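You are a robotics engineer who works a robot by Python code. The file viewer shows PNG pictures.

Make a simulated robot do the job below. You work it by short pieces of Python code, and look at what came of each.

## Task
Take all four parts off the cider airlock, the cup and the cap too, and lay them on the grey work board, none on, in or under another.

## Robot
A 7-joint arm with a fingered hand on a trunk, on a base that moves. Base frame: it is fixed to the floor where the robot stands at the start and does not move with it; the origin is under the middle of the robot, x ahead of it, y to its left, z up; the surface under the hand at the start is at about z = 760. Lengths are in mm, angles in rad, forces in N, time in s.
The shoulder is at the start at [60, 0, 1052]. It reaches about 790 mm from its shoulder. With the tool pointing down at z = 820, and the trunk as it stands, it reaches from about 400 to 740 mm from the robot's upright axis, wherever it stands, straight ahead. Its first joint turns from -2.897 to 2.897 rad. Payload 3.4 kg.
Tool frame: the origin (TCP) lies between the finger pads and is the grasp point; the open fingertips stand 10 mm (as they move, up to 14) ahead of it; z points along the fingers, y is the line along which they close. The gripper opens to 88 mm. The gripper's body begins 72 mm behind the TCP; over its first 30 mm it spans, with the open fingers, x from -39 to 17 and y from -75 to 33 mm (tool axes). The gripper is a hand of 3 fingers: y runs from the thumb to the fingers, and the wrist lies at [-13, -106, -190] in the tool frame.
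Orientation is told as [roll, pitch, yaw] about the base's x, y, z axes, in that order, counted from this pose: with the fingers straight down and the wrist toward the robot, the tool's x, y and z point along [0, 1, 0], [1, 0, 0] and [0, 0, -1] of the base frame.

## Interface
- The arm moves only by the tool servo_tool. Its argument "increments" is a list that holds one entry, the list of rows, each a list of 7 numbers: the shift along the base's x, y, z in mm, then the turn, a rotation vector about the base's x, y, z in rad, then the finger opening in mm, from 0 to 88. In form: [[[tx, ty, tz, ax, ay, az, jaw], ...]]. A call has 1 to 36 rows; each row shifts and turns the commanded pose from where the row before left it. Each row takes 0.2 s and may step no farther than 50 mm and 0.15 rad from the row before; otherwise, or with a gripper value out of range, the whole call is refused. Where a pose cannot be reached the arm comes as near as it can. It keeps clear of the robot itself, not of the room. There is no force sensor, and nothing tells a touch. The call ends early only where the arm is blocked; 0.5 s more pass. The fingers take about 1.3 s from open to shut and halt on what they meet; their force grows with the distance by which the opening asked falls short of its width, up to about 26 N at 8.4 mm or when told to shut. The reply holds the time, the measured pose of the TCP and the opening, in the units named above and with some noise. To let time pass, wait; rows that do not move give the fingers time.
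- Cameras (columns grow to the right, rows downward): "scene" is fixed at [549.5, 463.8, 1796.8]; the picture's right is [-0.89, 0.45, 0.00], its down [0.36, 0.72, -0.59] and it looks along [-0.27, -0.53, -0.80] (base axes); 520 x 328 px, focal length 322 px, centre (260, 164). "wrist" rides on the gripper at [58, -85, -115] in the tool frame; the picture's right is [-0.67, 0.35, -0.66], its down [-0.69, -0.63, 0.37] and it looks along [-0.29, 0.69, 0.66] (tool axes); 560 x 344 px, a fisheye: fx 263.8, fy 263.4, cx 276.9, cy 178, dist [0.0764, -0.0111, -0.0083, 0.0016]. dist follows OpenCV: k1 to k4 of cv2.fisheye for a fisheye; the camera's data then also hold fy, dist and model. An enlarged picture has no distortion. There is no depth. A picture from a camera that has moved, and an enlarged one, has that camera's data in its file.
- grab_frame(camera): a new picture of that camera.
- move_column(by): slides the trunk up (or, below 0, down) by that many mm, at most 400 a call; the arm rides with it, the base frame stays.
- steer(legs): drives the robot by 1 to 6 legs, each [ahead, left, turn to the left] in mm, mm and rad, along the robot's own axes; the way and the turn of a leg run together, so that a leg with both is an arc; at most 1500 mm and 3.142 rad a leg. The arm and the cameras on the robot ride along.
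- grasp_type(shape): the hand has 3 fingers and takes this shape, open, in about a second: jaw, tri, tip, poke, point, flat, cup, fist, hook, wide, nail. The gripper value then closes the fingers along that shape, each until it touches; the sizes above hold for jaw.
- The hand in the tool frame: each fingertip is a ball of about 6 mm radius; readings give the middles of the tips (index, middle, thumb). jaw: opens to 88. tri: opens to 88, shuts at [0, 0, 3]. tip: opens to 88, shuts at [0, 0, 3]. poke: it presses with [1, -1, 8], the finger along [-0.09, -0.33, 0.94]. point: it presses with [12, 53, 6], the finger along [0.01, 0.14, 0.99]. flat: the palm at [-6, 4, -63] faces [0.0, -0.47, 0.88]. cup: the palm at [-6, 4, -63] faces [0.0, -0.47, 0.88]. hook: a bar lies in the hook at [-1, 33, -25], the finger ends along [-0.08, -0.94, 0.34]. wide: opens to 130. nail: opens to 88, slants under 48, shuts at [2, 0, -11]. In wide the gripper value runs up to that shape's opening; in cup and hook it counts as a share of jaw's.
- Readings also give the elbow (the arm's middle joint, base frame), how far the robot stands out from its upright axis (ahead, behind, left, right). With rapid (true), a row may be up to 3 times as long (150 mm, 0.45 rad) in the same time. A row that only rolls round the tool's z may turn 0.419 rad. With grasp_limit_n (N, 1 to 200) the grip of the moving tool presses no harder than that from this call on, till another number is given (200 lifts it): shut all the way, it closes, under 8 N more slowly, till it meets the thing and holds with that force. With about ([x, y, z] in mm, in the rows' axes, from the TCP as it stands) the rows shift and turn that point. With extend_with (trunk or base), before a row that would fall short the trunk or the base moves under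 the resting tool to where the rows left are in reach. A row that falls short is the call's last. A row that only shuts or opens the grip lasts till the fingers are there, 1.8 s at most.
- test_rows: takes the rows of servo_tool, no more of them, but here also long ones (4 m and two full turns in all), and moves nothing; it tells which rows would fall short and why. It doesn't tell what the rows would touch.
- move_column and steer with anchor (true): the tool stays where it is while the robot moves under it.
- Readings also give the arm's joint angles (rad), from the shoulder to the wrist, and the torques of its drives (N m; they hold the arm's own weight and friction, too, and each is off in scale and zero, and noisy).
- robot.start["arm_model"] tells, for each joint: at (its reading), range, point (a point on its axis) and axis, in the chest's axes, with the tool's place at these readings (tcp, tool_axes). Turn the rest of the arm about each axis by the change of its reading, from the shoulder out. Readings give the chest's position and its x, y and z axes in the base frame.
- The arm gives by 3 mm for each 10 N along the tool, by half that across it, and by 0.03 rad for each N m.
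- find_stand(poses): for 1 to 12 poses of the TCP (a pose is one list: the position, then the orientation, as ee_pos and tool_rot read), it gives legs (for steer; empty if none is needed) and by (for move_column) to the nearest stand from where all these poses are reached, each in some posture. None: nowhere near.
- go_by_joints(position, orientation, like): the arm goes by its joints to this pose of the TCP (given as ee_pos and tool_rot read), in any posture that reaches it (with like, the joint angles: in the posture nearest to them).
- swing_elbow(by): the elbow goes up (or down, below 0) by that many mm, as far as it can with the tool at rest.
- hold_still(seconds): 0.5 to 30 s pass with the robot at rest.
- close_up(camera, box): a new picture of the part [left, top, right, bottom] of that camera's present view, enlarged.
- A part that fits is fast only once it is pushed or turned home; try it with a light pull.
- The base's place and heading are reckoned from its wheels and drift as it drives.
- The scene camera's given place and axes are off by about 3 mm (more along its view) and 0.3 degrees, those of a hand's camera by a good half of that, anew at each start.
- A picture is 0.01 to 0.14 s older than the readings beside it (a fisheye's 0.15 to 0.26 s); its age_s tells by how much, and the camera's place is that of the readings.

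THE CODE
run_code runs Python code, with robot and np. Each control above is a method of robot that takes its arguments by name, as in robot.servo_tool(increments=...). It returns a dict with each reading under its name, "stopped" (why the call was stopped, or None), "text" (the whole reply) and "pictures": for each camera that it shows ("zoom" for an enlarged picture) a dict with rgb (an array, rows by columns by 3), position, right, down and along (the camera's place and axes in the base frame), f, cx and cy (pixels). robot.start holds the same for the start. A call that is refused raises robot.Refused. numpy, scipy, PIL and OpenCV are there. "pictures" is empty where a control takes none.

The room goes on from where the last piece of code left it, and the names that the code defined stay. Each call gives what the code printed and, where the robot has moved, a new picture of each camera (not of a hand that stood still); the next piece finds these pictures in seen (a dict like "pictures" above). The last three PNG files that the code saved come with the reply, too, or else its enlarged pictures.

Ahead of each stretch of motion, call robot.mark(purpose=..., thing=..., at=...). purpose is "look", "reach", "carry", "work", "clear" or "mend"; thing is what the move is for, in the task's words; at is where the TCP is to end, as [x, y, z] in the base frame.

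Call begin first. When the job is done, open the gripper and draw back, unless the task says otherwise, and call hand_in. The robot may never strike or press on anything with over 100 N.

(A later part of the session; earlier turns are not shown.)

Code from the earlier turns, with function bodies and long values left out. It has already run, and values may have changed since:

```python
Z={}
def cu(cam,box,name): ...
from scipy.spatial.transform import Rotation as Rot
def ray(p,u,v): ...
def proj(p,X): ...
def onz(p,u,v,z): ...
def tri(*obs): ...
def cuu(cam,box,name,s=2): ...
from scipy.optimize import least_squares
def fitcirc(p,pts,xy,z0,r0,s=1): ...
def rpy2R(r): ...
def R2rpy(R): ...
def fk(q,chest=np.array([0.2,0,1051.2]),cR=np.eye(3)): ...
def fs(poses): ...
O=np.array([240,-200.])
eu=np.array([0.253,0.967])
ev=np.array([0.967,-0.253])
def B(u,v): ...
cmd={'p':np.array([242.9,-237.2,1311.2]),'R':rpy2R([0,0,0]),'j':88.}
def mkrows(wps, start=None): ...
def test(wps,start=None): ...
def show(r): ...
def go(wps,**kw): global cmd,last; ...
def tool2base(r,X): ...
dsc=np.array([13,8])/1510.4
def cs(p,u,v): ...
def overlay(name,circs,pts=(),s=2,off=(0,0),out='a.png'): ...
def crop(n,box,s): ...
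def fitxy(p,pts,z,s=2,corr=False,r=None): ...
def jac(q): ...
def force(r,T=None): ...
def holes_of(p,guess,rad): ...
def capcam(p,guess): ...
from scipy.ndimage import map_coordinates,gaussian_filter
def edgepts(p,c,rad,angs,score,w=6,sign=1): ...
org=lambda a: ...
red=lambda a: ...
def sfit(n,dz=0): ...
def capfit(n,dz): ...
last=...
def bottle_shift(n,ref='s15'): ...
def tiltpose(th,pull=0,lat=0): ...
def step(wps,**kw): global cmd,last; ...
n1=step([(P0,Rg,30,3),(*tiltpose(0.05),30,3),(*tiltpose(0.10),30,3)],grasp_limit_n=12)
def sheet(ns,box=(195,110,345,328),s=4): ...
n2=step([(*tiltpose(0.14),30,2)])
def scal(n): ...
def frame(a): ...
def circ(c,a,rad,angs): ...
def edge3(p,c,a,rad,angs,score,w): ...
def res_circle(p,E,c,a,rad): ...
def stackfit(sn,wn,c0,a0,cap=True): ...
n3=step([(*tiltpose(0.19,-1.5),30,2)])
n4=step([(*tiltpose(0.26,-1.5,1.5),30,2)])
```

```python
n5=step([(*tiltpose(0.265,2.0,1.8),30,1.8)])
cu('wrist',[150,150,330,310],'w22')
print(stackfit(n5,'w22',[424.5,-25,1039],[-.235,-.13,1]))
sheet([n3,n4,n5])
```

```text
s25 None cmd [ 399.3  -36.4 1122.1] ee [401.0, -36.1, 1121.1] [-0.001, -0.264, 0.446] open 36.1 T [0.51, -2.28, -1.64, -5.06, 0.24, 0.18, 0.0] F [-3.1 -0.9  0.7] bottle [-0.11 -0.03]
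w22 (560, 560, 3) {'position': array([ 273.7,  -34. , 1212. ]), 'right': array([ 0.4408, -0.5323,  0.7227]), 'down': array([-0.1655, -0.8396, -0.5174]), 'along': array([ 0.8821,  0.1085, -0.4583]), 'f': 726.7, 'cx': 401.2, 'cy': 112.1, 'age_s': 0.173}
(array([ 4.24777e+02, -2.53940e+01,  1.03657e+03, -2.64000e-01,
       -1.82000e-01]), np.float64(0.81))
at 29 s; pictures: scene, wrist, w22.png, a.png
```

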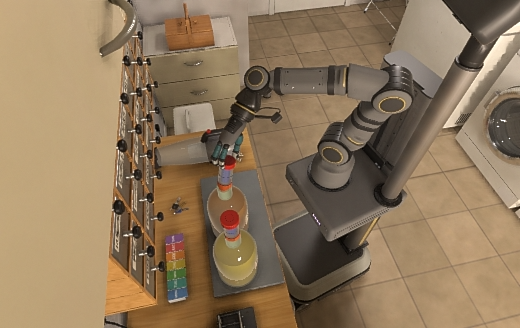

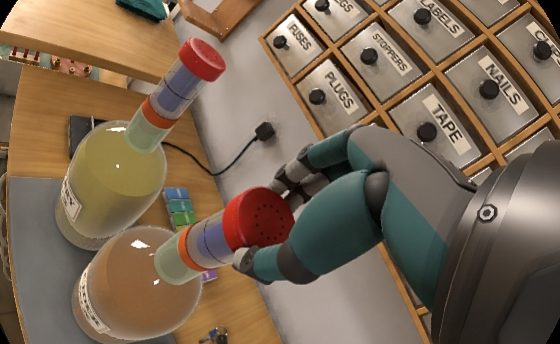

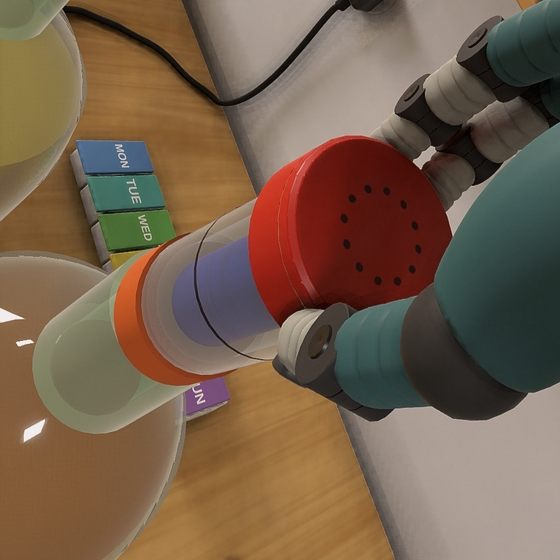

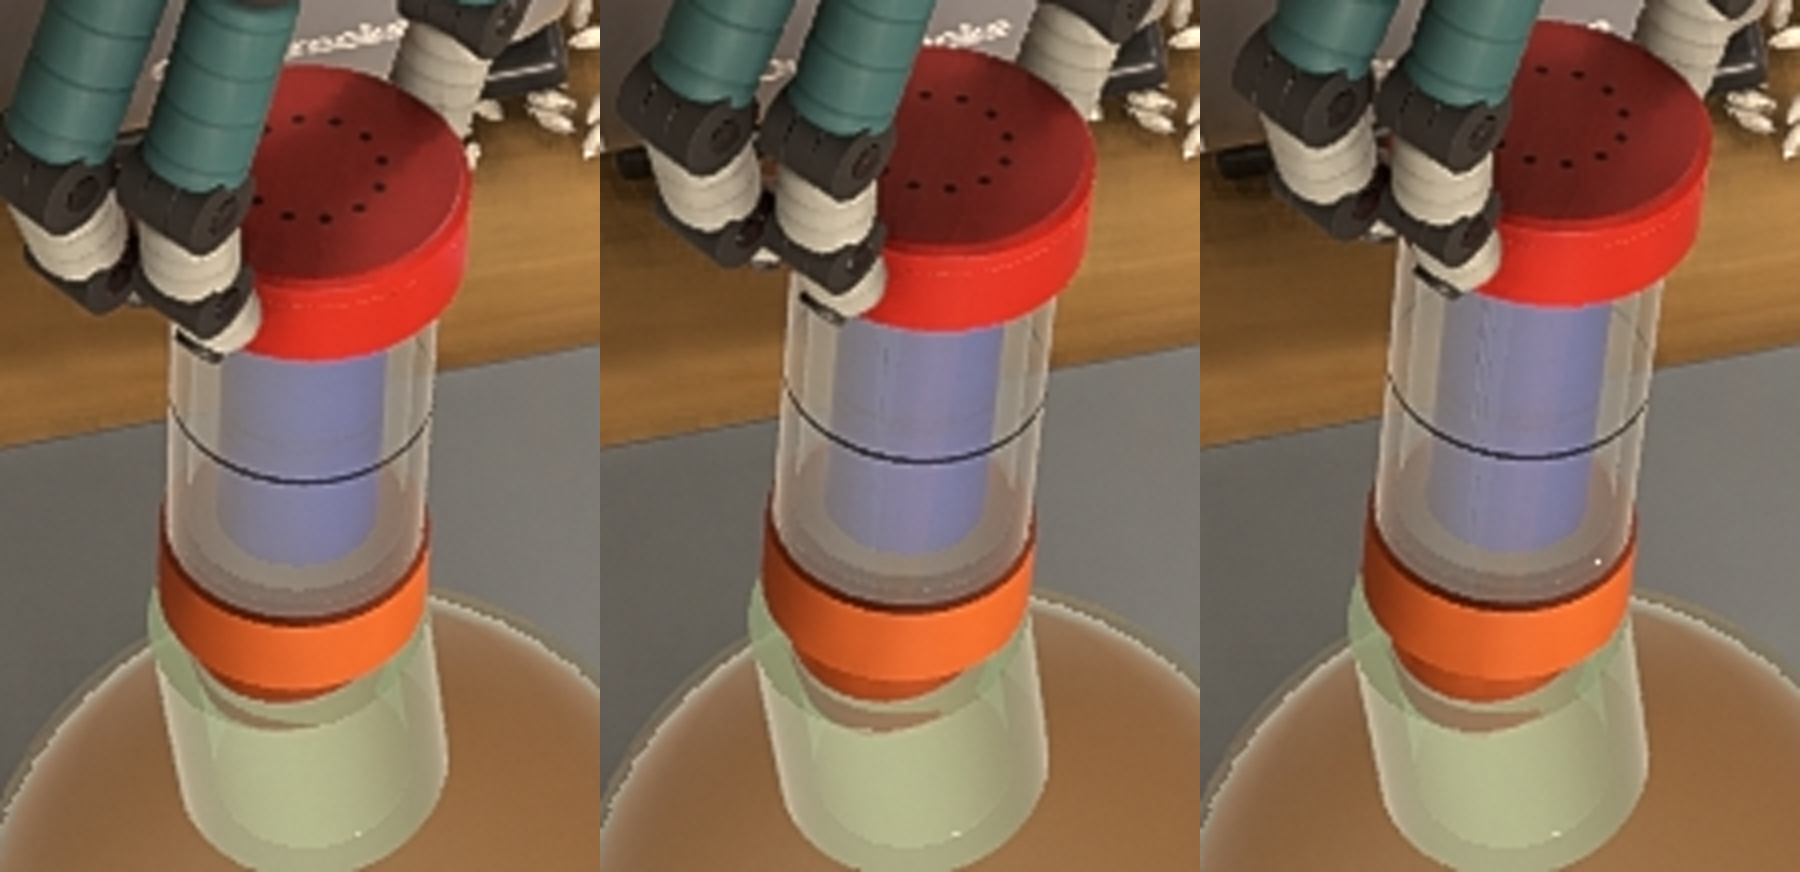

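```python
dark=lambda a:-a.sum(2)
def axial(sn,wn,c0,a0):
    ps,pw=scal(sn),Z[wn];a0=np.array(a0)/np.linalg.norm(a0);c0=np.array(c0,float)
    out=[]
    for h,rad,As,Aw,sc in[(0,20.2,np.arange(15,135,6),np.arange(110,235,6),red),(76,22.5,np.arange(65,135,4),np.arange(120,185,4),red)]:
        x=c0+h*a0
        for w in(8,3):
            Es=edge3(ps,x,a0,rad,np.radians(As),sc,w*0.7);Ew=edge3(pw,x,a0,rad,np.radians(Aw),sc,w*1.5)
            x=least_squares(lambda c:np.r_[res_circle(ps,Es,c,a0,rad),res_circle(pw,Ew,c,a0,rad)],x,loss='soft_l1',f_scale=0.3).x
        out.append(x)
    v=out[1]-out[0];return out[0].round(1),out[1].round(1),np.linalg.norm(v).round(1),(v/np.linalg.norm(v)).round(3)
print(axial('s15','w17',[426,-25,1033],[0,0,1]))
print(axial(n4,'w21',[424.5,-25,1038],[-.24,-.13,1]))
print(axial(n5,'w22',[424.5,-25,1038],[-.24,-.13,1]))
cuu('scene',[200,150,250,205],'s30',3)
```

```text
(array([ 424.3,  -24. , 1035. ]), array([ 424. ,  -25.2, 1107.2]), np.float64(72.2), array([-0.004, -0.017,  1.   ]))
(array([ 425.3,  -24.3, 1037.2]), array([ 407.9,  -33.9, 1109.9]), np.float64(75.3), array([-0.231, -0.129,  0.964]))
(array([ 425.4,  -25.8, 1035.3]), array([ 404.6,  -35.7, 1111.5]), np.float64(79.7), array([-0.262, -0.124,  0.957]))
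s30 (328, 520, 3) {'position': array([ 549.5,  463.8, 1796.8]), 'right': array([-0.8938,  0.4485,  0.    ]), 'down': array([ 0.361 ,  0.7193, -0.5936]), 'along': array([-0.2663, -0.5306, -0.8047]), 'f': 1922.3, 'cx': 468.7, 'cy': 83.5, 'age_s': 0.066}
at 29 s; pictures: s30.png
```

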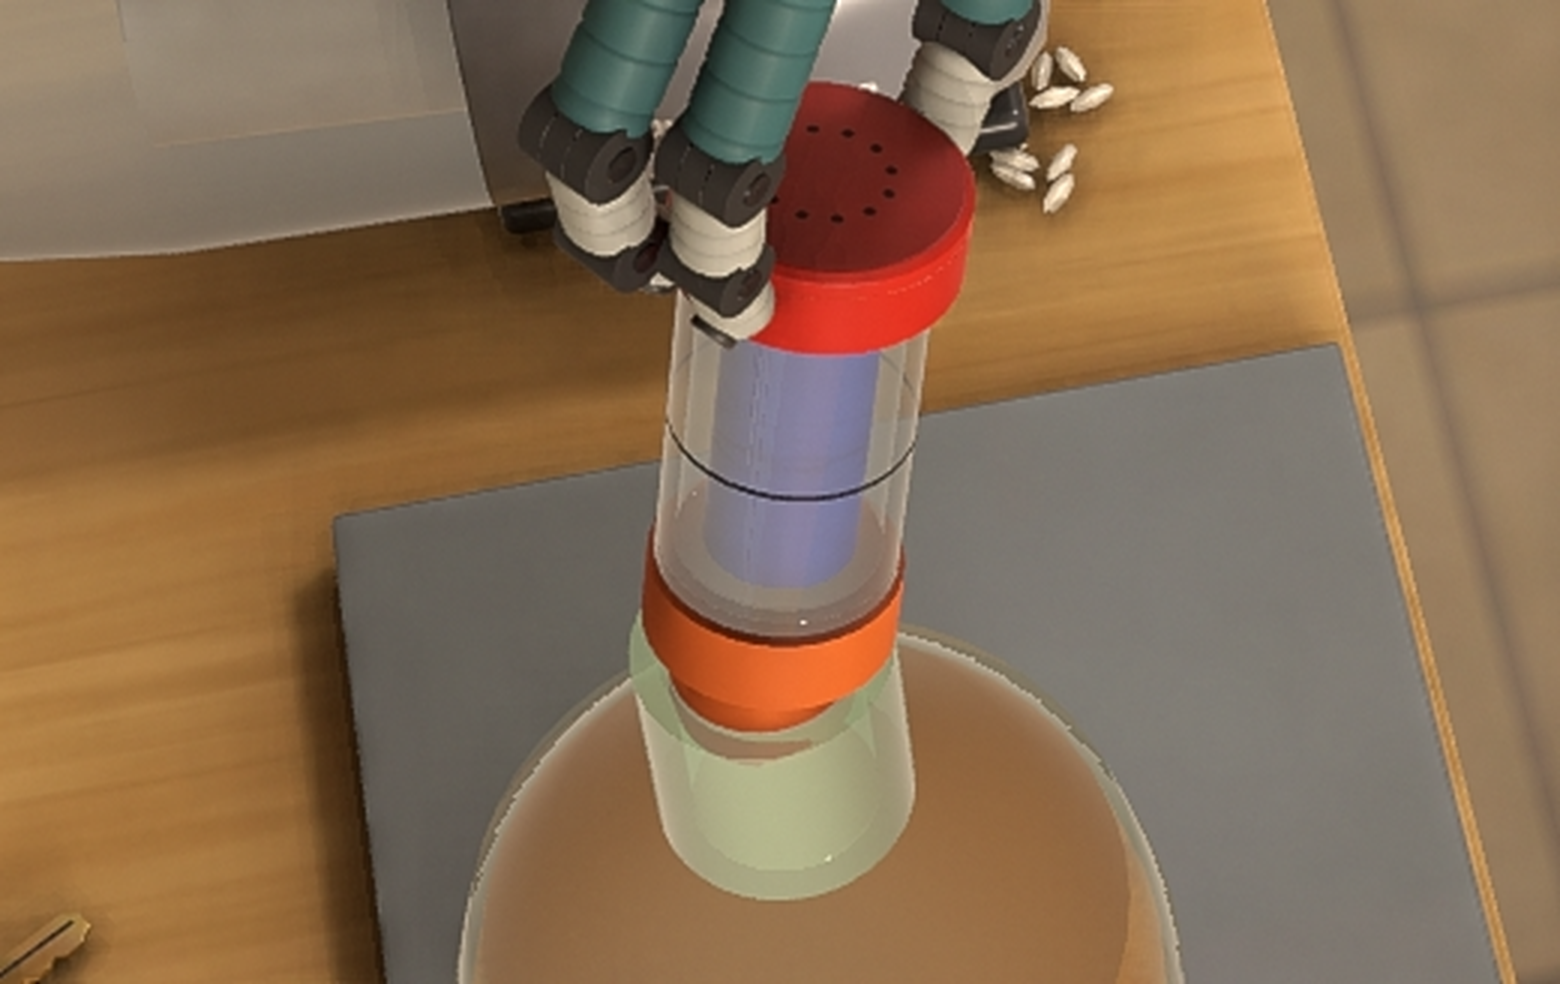

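```python
n6=step([(*tiltpose(0.24,3.5,0.8),30,3),(*tiltpose(0.12,4,0),30,4),(*tiltpose(0.0,4.5,0),30,4),(*tiltpose(0.0,16,0),30,4)])
cuu('wrist',[150,150,330,310],'w23')
cuu('scene',[200,150,250,205],'s31',3)
```

```text
s26 None cmd [ 423.8  -24.6 1134.3] ee [425.7, -23.8, 1134.5] [-0.001, -0.005, 0.449] open 36.0 T [0.1, -2.02, -0.96, -5.31, 0.41, -0.14, 0.02] F [ 0.4 -0.1 -0.2] bottle [-0.04 -0.03]
w23 (560, 560, 3) {'position': array([ 324.2,   -9.6, 1250.3]), 'right': array([ 0.6027, -0.4544,  0.656 ]), 'down': array([-0.2699, -0.8897, -0.3683]), 'along': array([ 0.751 ,  0.0449, -0.6588]), 'f': 726.7, 'cx': 401.2, 'cy': 112.1, 'age_s': 0.178}
s31 (328, 520, 3) {'position': array([ 549.5,  463.8, 1796.8]), 'right': array([-0.8938,  0.4485,  0.    ]), 'down': array([ 0.361 ,  0.7193, -0.5936]), 'along': array([-0.2663, -0.5306, -0.8047]), 'f': 1922.3, 'cx': 468.7, 'cy': 83.5, 'age_s': 0.071}
at 32 s; pictures: scene, wrist, w23.png, s31.png
```

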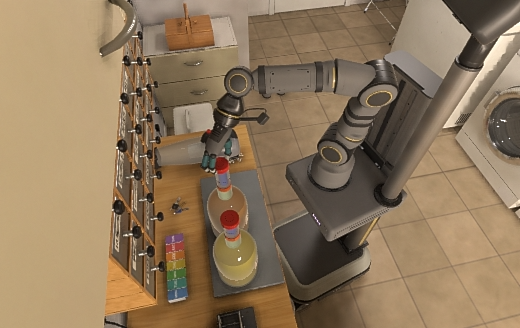

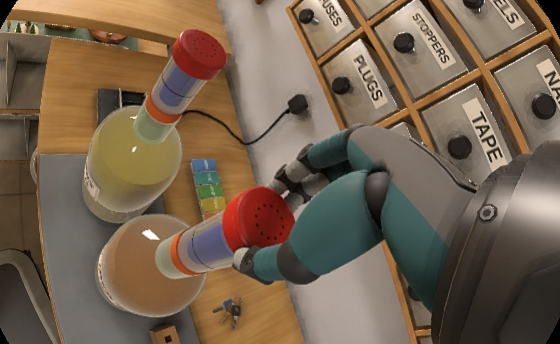

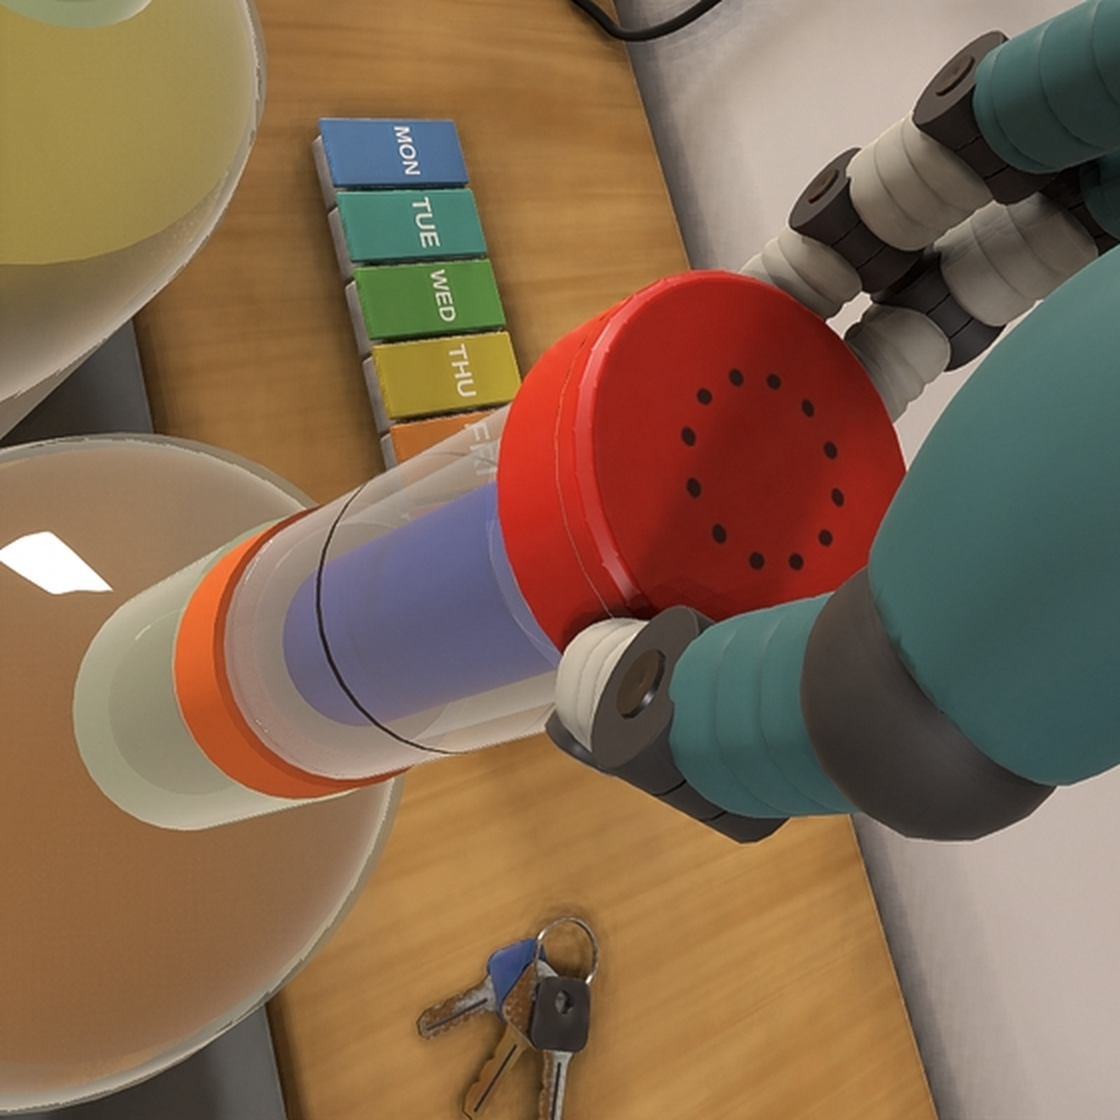

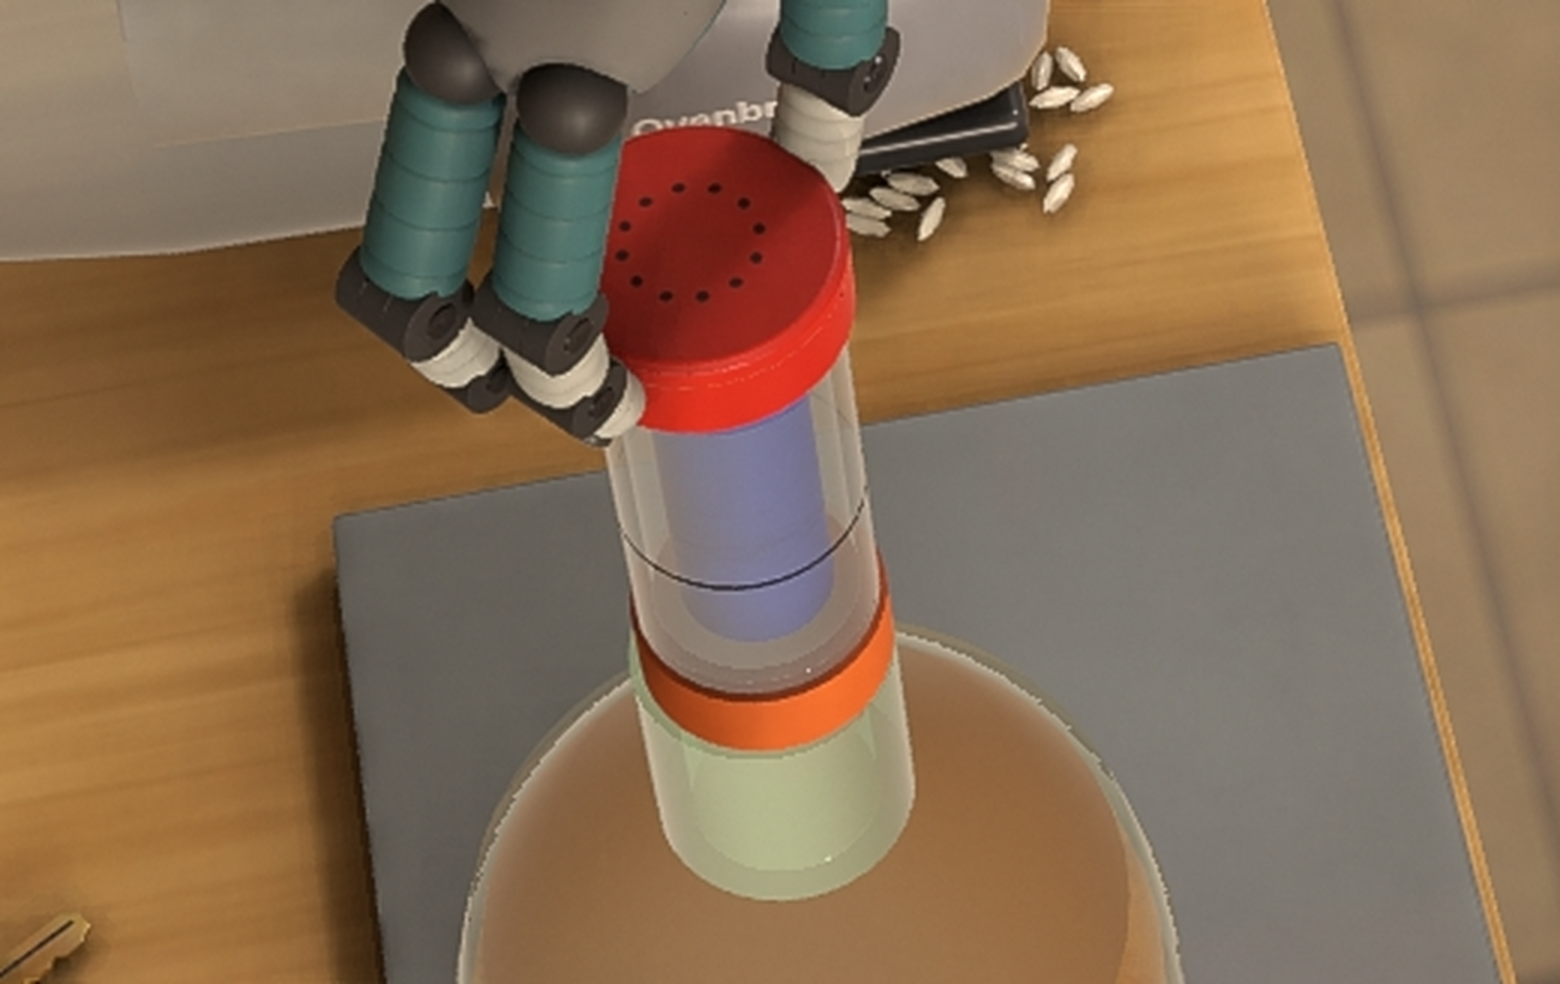

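```python
from scipy.interpolate import PchipInterpolator
from scipy.spatial.transform import Slerp
def toR(x): return rpy2R(x) if np.ndim(x)==1 else np.array(x)
def flowrows(wps,vmax=42,wmax=0.12,start=None,ease=True):
    st=start or cmd
    P=[st['p'].copy()];Rs=[st['R']];J=[st['j']]
    for w in wps:
        P.append(P[-1] if w[0] is None else np.array(w[0],float));Rs.append(Rs[-1] if w[1] is None else toR(w[1]));J.append(J[-1] if w[2] is None else w[2])
    s=[0]
    for i in range(1,len(P)):
        s.append(s[-1]+max(np.linalg.norm(P[i]-P[i-1])/vmax,np.linalg.norm(Rot.from_matrix(Rs[i]@Rs[i-1].T).as_rotvec())/wmax,0.3))
    s=np.array(s);fp=PchipInterpolator(s,np.array(P));fr=Slerp(s,Rot.from_matrix(np.array(Rs)))
    n=int(np.ceil(s[-1]))+(2 if ease else 0)
    while True:
        w=np.ones(n)
        if ease and n>=4: w[0]=w[-1]=0.35;w[1]=w[-2]=0.75
        t=np.r_[0,np.cumsum(w)]/w.sum()*s[-1];t=np.clip(t,0,s[-1])
        pp=fp(t);rr=fr(t).as_matrix();jj=np.interp(t,s,J)
        rows=[[*map(float,pp[i+1]-pp[i]),*map(float,Rot.from_matrix(rr[i+1]@rr[i].T).as_rotvec()),float(jj[i+1])] for i in range(n)]
        A=np.array(rows)
        if np.linalg.norm(A[:,:3],axis=1).max()<49 and np.linalg.norm(A[:,3:6],axis=1).max()<0.148: break
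        n+=1
    return rows,{'p':P[-1],'R':Rs[-1],'j':J[-1]},(pp,rr)
def runrows(rows,end,**kw):
    global cmd,last
    for i in range(0,len(rows),36):
        r=robot.servo_tool(increments=[rows[i:i+36]],**kw);last=r
        if r['stopped']:
            print('STOPPED',r['text']);cmd={'p':np.array(r['ee_pos']),'R':rpy2R(r['tool_rot']),'j':rows[i][6]};return r
    cmd=end;show(r);return r
def flow(wps,vmax=42,wmax=0.12,**kw):
    rows,end,_=flowrows(wps,vmax,wmax);return runrows(rows,end,**kw)
Pc=B(40,175);print(Pc)
wps=[([424,-28,1156],None,30),([420,-95,1156],[0,0,0.4],30),([417,-178,1075],[0,0,0.3],30),([*Pc,950],[0,0,0.22],30),([*Pc,815],[0,0,0.2],30)]
rows,end,_=flowrows(wps);t=robot.test_rows(increments=[rows])['text'];print(len(rows),t)
if t.startswith('every'):
    robot.mark(purpose='carry',thing='cap of the cider airlock',at=[float(Pc[0]),float(Pc[1]),786])
    r=runrows(rows,end)
    cuu('scene',[200,150,250,205],'s32',3)
```

```text
[ 419.345 -205.595]
14 every row is in reach
fingertips at the last pose, as now bent (base frame): [[444.0, -195.0, 812.0], [445.0, -209.0, 812.0], [396.0, -211.0, 813.0]]
time 35.9
stopped None
ee_pos [419.3, -203.6, 815.3]
tool_rot [-0.005, -0.002, 0.203]
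opening 35.7
fingertips [[4.9, 24.3, 3.8], [-8.7, 23.5, 4.3], [-0.8, -26.7, 1.0]]
joint angles [1.286, 0.644, 0.597, 2.066, 0.887, 0.267, -1.887]
joint torques [0.37, -8.48, 2.47, -2.83, 0.27, 0.11, -0.04]
elbow [129.4, -166.7, 1242.9]
chest position [-0.4, -0.6, 1051.8]
s32 (328, 520, 3) {'position': array([ 549.5,  463.8, 1796.8]), 'right': array([-0.8938,  0.4485,  0.    ]), 'down': array([ 0.361 ,  0.7193, -0.5936]), 'along': array([-0.2663, -0.5306, -0.8047]), 'f': 1922.3, 'cx': 468.7, 'cy': 83.5, 'age_s': 0.077}
at 36 s; pictures: scene, wrist, s32.png
```

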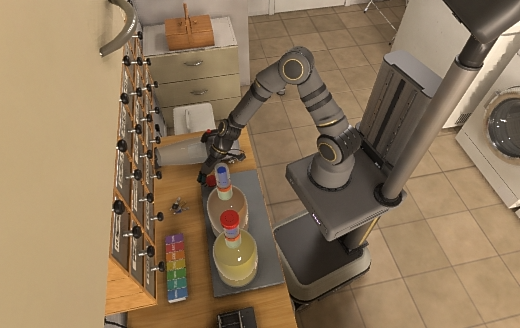

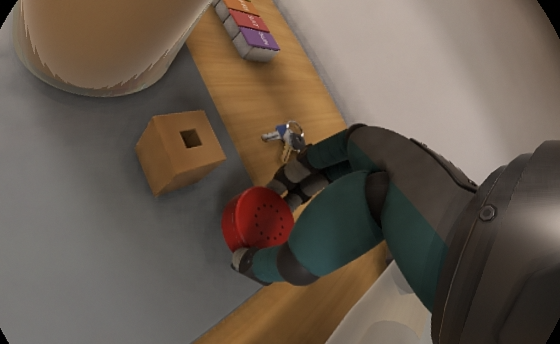

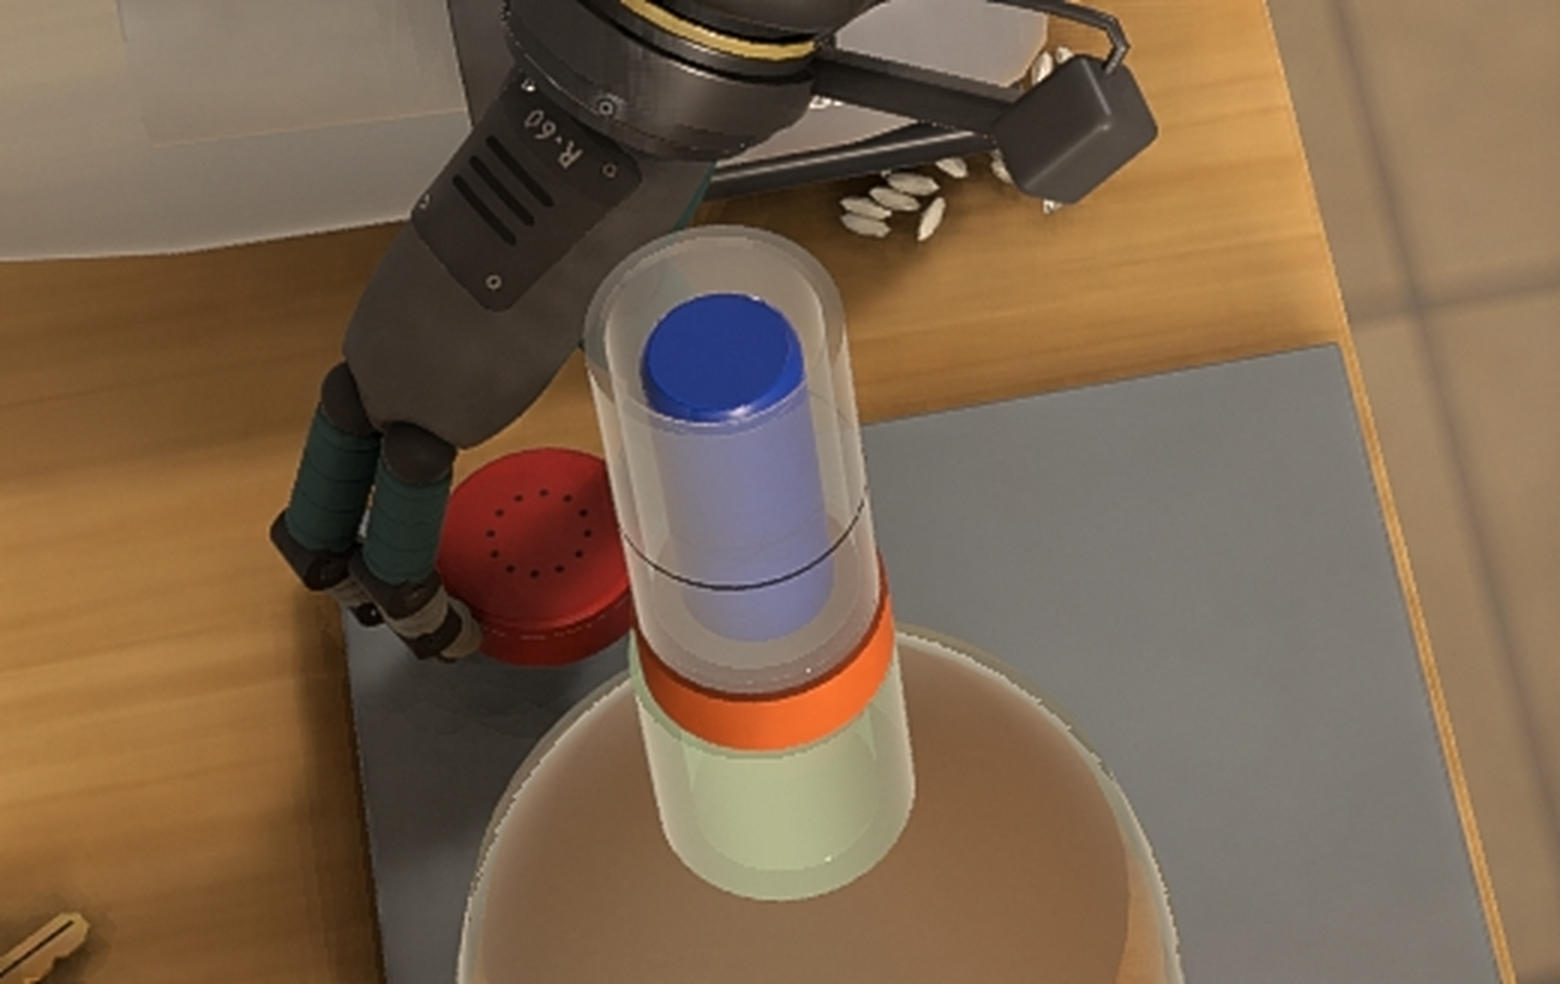

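```python
p=scal('s32');ax=np.array([425.3,-26.3])
print('rim outer',fitcirc(p,[(585,340),(600,285),(650,243),(720,226),(790,242),(835,290),(847,330)],ax,1118,19,3))
print('rim inner',fitcirc(p,[(604,340),(620,290),(660,255),(720,241),(780,255),(818,295),(829,330)],ax,1118,17,3))
print('cup top',fitcirc(p,[(647,360),(665,315),(720,295),(775,308),(797,345),(780,385),(725,406),(670,395)],ax,1110,11,3))
print('fill',fitcirc(p,[(622,532),(660,570),(730,588),(800,572),(850,530),(864,500)],ax,1078,19,3))
cuu('wrist',[120,90,290,260],'w24')
```

```text
rim outer (array([1114.9,   19.2]), np.float64(1.04))
rim inner (array([1114.7,   16.6]), np.float64(1.09))
cup top (array([1110.1,   10.7]), np.float64(1.52))
fill (array([1076.3,   19.3]), np.float64(0.42))
w24 (560, 560, 3) {'position': array([ 325.4, -163.9,  931.9]), 'right': array([ 0.4727, -0.5834,  0.6604]), 'down': array([-0.4782, -0.7994, -0.3638]), 'along': array([ 0.7402, -0.1439, -0.6568]), 'f': 761.7, 'cx': 519.0, 'cy': 290.3, 'age_s': 0.185}
at 36 s; pictures: w24.png
```

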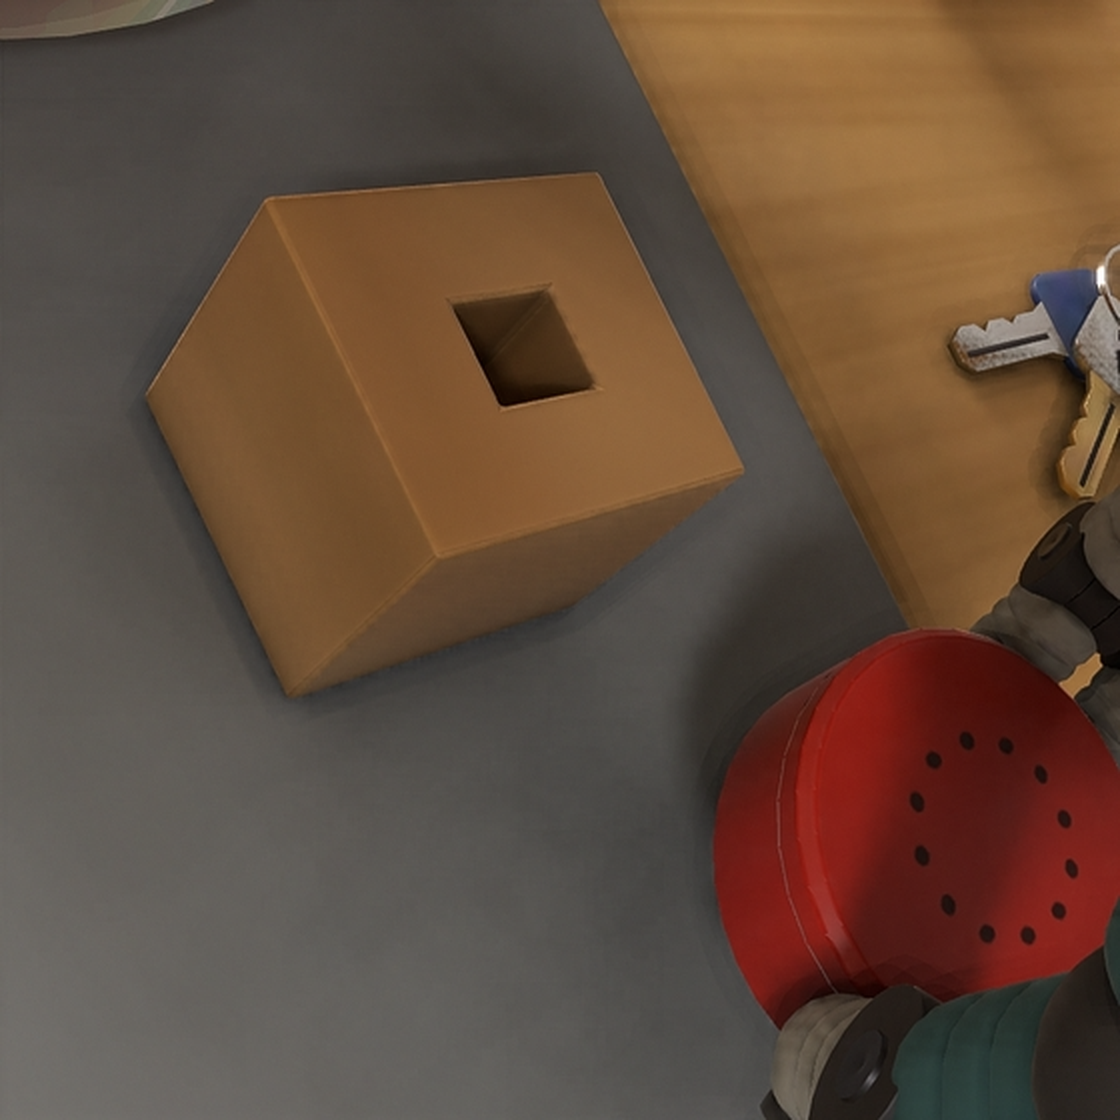

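```python
W=Z['w24']
top={'A':((269,199),(897,790),(334,345)),'B':((598,173),(984,747),(388,317)),'C':((743,470),(998,832),(423,360)),'D':((438,557),(914,878),(369,395))}
T={}
for k,(a,b,c) in top.items():
    T[k]=tri((W,a[0]/2,a[1]/2),(Z['w8'],b[0]/2,b[1]/2))[0]
    print(k,tri((W,a[0]/2,a[1]/2),(Z['w8'],b[0]/2,b[1]/2)),tri((W,a[0]/2,a[1]/2),(Z['w2'],*c)))
for k,a in(('A',(146,396)),('D',(289,697)),('C',(572,606))):
    o,dd=ray(W,a[0]/2,a[1]/2);t=((T[k][:2]-o[:2])@dd[:2])/(dd[:2]@dd[:2]);print(k,(o+t*dd).round(1))
print(tri((W,146/2,396/2),(Z['w8'],878/2,781/2)),tri((W,289/2,697/2),(Z['w8'],893/2,868/2)))
for z in(770,775,780): print(z,[ (np.array([eu,ev])@(onz(W,a/2,b/2,z)[:2]-O)).round(1) for a,b in[(600,0),(905,620)]])
print(capcam(W,(995,838)))
```

```text
A (array([ 403.5, -120.1,  819.3]), [0.3, 0.3]) (array([ 397.8, -122.8,  827. ]), [0.2, 0.2])
B (array([ 437.5, -128.2,  817.9]), [0.9, 0.9]) (array([ 431.8, -129.5,  823. ]), [0.3, 0.3])
C (array([ 428.8, -160.8,  818.2]), [1.2, 1.2]) (array([ 426.3, -160.6,  819.9]), [0.7, 0.7])
D (array([ 396.3, -152.4,  818.4]), [1.1, 1.1]) (array([ 382.4, -155. ,  839.9]), [1.0, 1.0])
A [ 403.4 -119.9  782.5]
D [ 396.2 -151.6  780.3]
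C [ 428.8 -160.2  779.7]
(array([ 404.5, -120.3,  782.3]), [1.1, 1.1]) (array([ 395.8, -153.2,  784.9]), [2.0, 2.0])
770 [array([174.7, 228.4]), array([ 70.8, 228.4])]
775 [array([171. , 223.6]), array([ 70.3, 223.6])]
780 [array([167.4, 218.8]), array([ 69.9, 218.8])]
(12, array([ 325.56, -153.9 ,  931.9 ]), array([-5.76, -8.07, -1.32]))
at 36 s; pictures: none, as the robot has not moved
```

```python
Tz=np.array(last['joint torques'])
r=go([([*Pc,797],None,30,9),([*Pc,790.5],None,30,3.3)])
print(force(r,Tz))
cuu('wrist',[170,140,330,300],'w25')
```

```text
time 37.0
stopped None
ee_pos [419.0, -206.2, 790.3]
tool_rot [-0.005, -0.002, 0.203]
opening 35.7
fingertips [[4.9, 24.3, 3.8], [-8.7, 23.5, 4.3], [-0.8, -26.7, 1.0]]
joint angles [1.321, 0.754, 0.627, 2.046, 0.887, 0.199, -1.958]
joint torques [0.51, -8.96, 2.98, -2.4, 0.17, 0.14, -0.06]
elbow [130.1, -185.5, 1221.3]
chest position [-0.3, -0.7, 1051.8]
[-1.9  1.   3. ]
w25 (560, 560, 3) {'position': array([ 324.2, -166.1,  906.2]), 'right': array([ 0.4743, -0.5833,  0.6595]), 'down': array([-0.4776, -0.7997, -0.3639]), 'along': array([ 0.7396, -0.1423, -0.6578]), 'f': 840.6, 'cx': 378.4, 'cy': 127.1, 'age_s': 0.187}
at 37 s; pictures: scene, wrist, w25.png
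```

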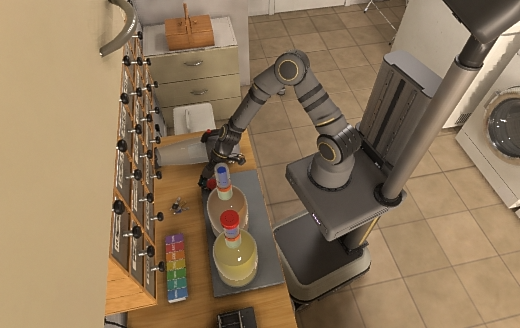

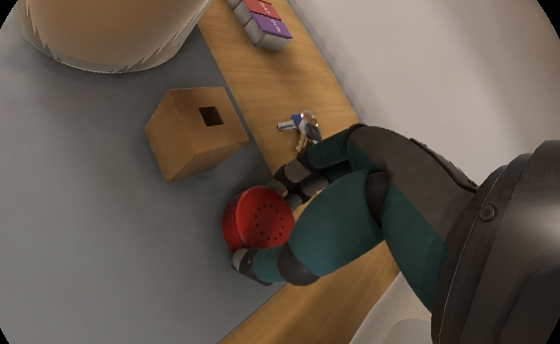

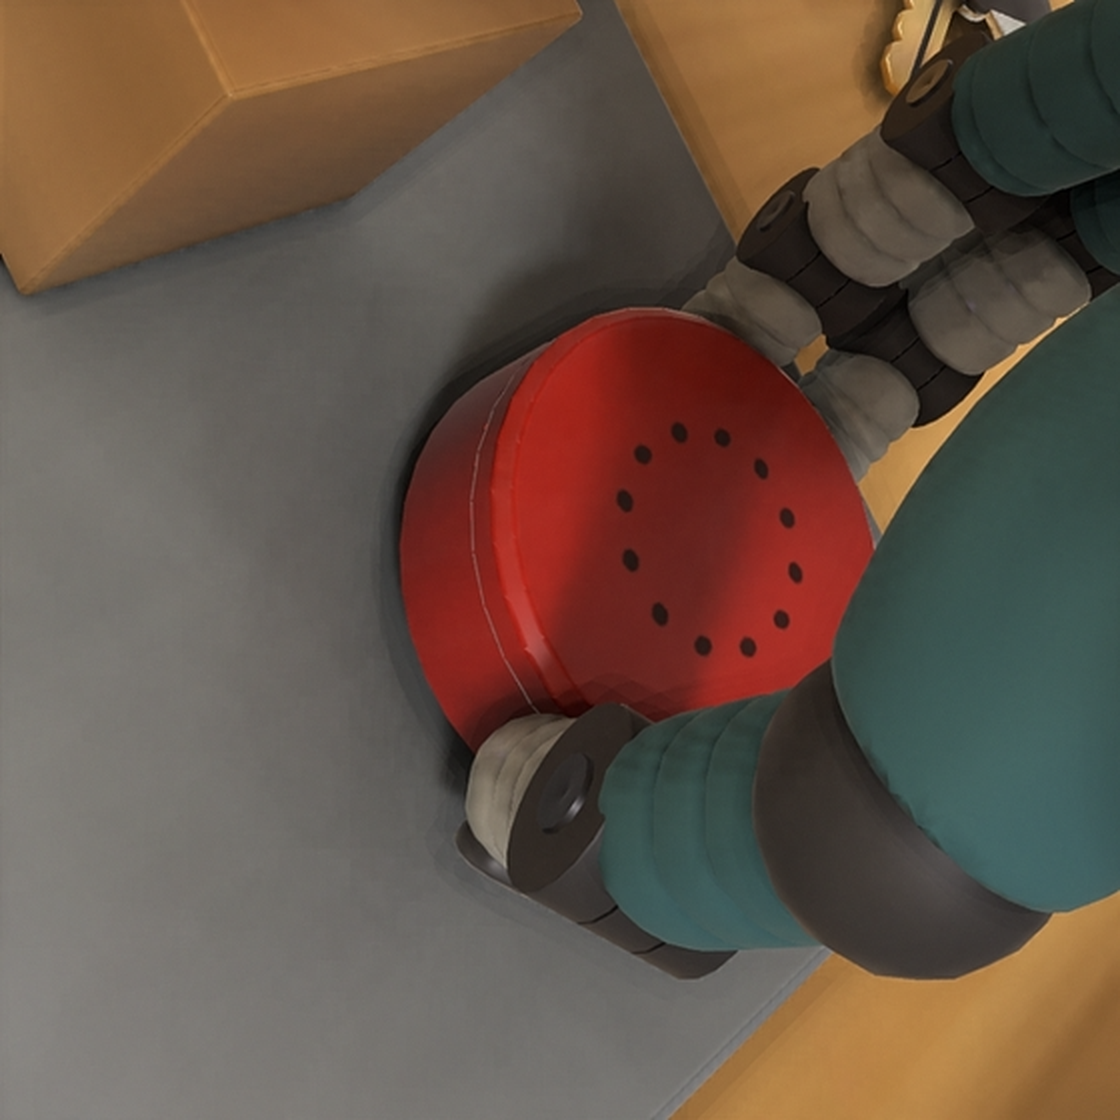

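```python
Tz=np.array(last['joint torques'])
r=go([([*Pc,787.5],None,30,1.6)])
print(force(r,Tz))
cuu('wrist',[170,140,330,300],'w26')
```

```text
time 37.6
stopped None
ee_pos [421.1, -205.5, 788.2]
tool_rot [-0.005, -0.002, 0.203]
opening 35.7
fingertips [[4.9, 24.3, 3.8], [-8.7, 23.5, 4.3], [-0.8, -26.7, 1.0]]
joint angles [1.319, 0.764, 0.627, 2.04, 0.885, 0.195, -1.962]
joint torques [0.49, -8.9, 2.98, -2.81, 0.14, 0.12, -0.08]
elbow [126.1, -191.3, 1221.1]
chest position [-0.3, -0.7, 1051.8]
[ 1.2 -0.6 -0.9]
w26 (560, 560, 3) {'position': array([ 325.3, -167.1,  904. ]), 'right': array([ 0.473 , -0.5843,  0.6594]), 'down': array([-0.4794, -0.7986, -0.3638]), 'along': array([ 0.7392, -0.1441, -0.6579]), 'f': 840.6, 'cx': 378.4, 'cy': 127.1, 'age_s': 0.188}
at 38 s; pictures: scene, wrist, w26.png
```

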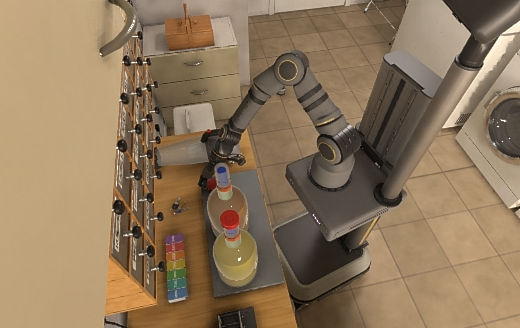

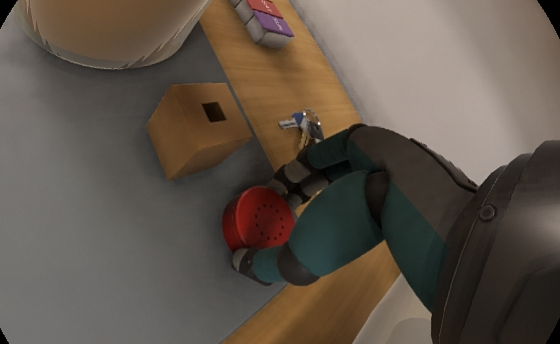

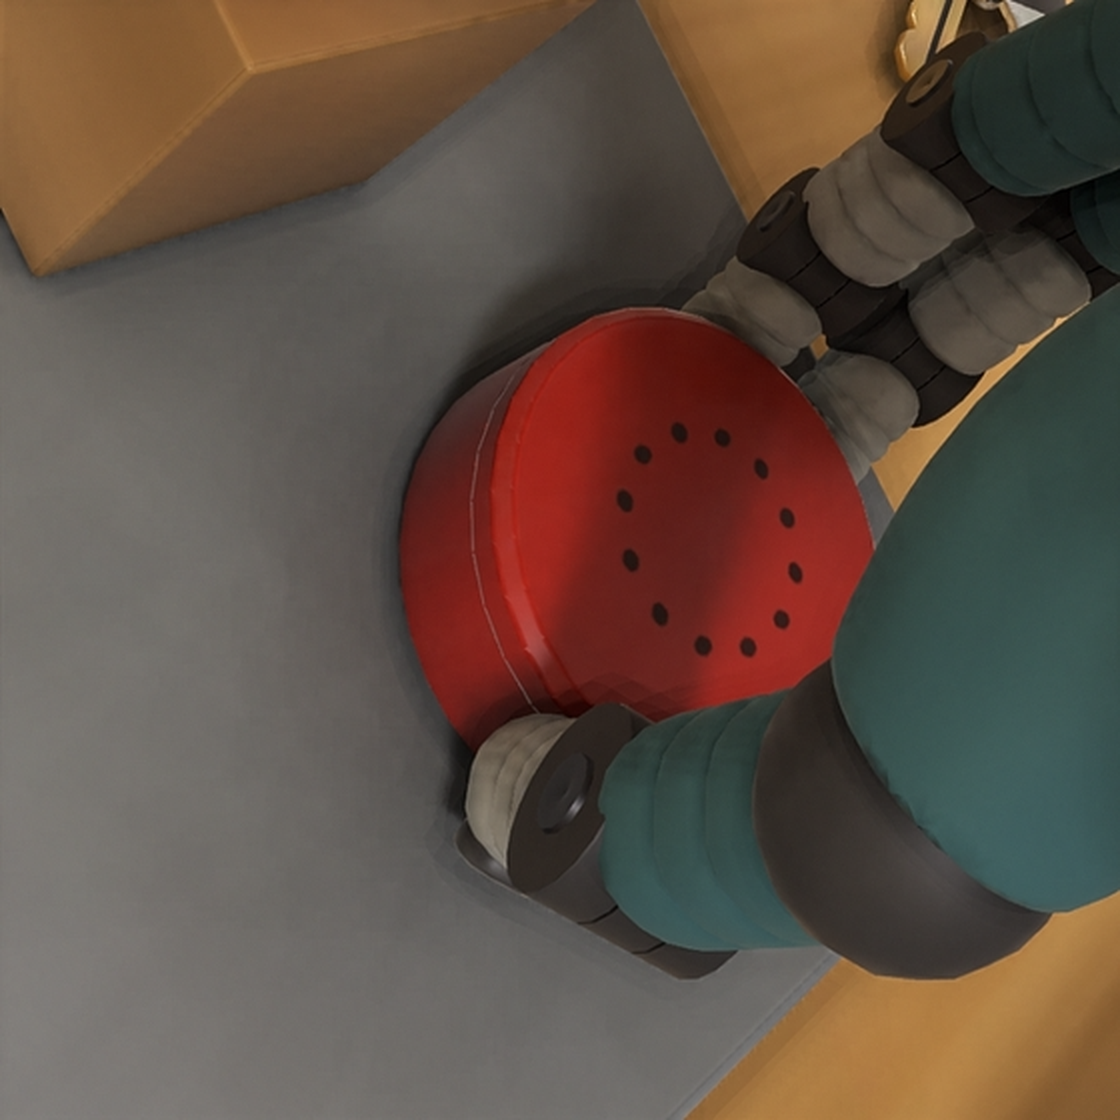

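```python
Tz=np.array(last['joint torques'])
r=go([([*Pc,784.5],None,30,1.6)])
print(force(r,Tz))
cuu('wrist',[170,140,330,300],'w27')
```

```text
time 38.2
stopped None
ee_pos [421.4, -205.2, 787.6]
tool_rot [-0.005, -0.003, 0.202]
opening 35.9
fingertips [[4.9, 24.3, 3.8], [-9.2, 23.4, 2.7], [-0.8, -26.7, 1.0]]
joint angles [1.325, 0.771, 0.632, 2.039, 0.885, 0.188, -1.967]
joint torques [-0.72, -7.62, 1.97, -2.17, 0.07, -0.04, 0.0]
elbow [130.7, -191.0, 1220.6]
chest position [-0.8, -0.5, 1051.9]
[ 2.2  0.2 -6. ]
w27 (560, 560, 3) {'position': array([ 325.5, -166.3,  903.2]), 'right': array([ 0.4719, -0.5839,  0.6605]), 'down': array([-0.4788, -0.7988, -0.3641]), 'along': array([ 0.7403, -0.1444, -0.6566]), 'f': 840.6, 'cx': 378.4, 'cy': 127.1, 'age_s': 0.173}
at 38 s; pictures: scene, wrist, w27.png
```

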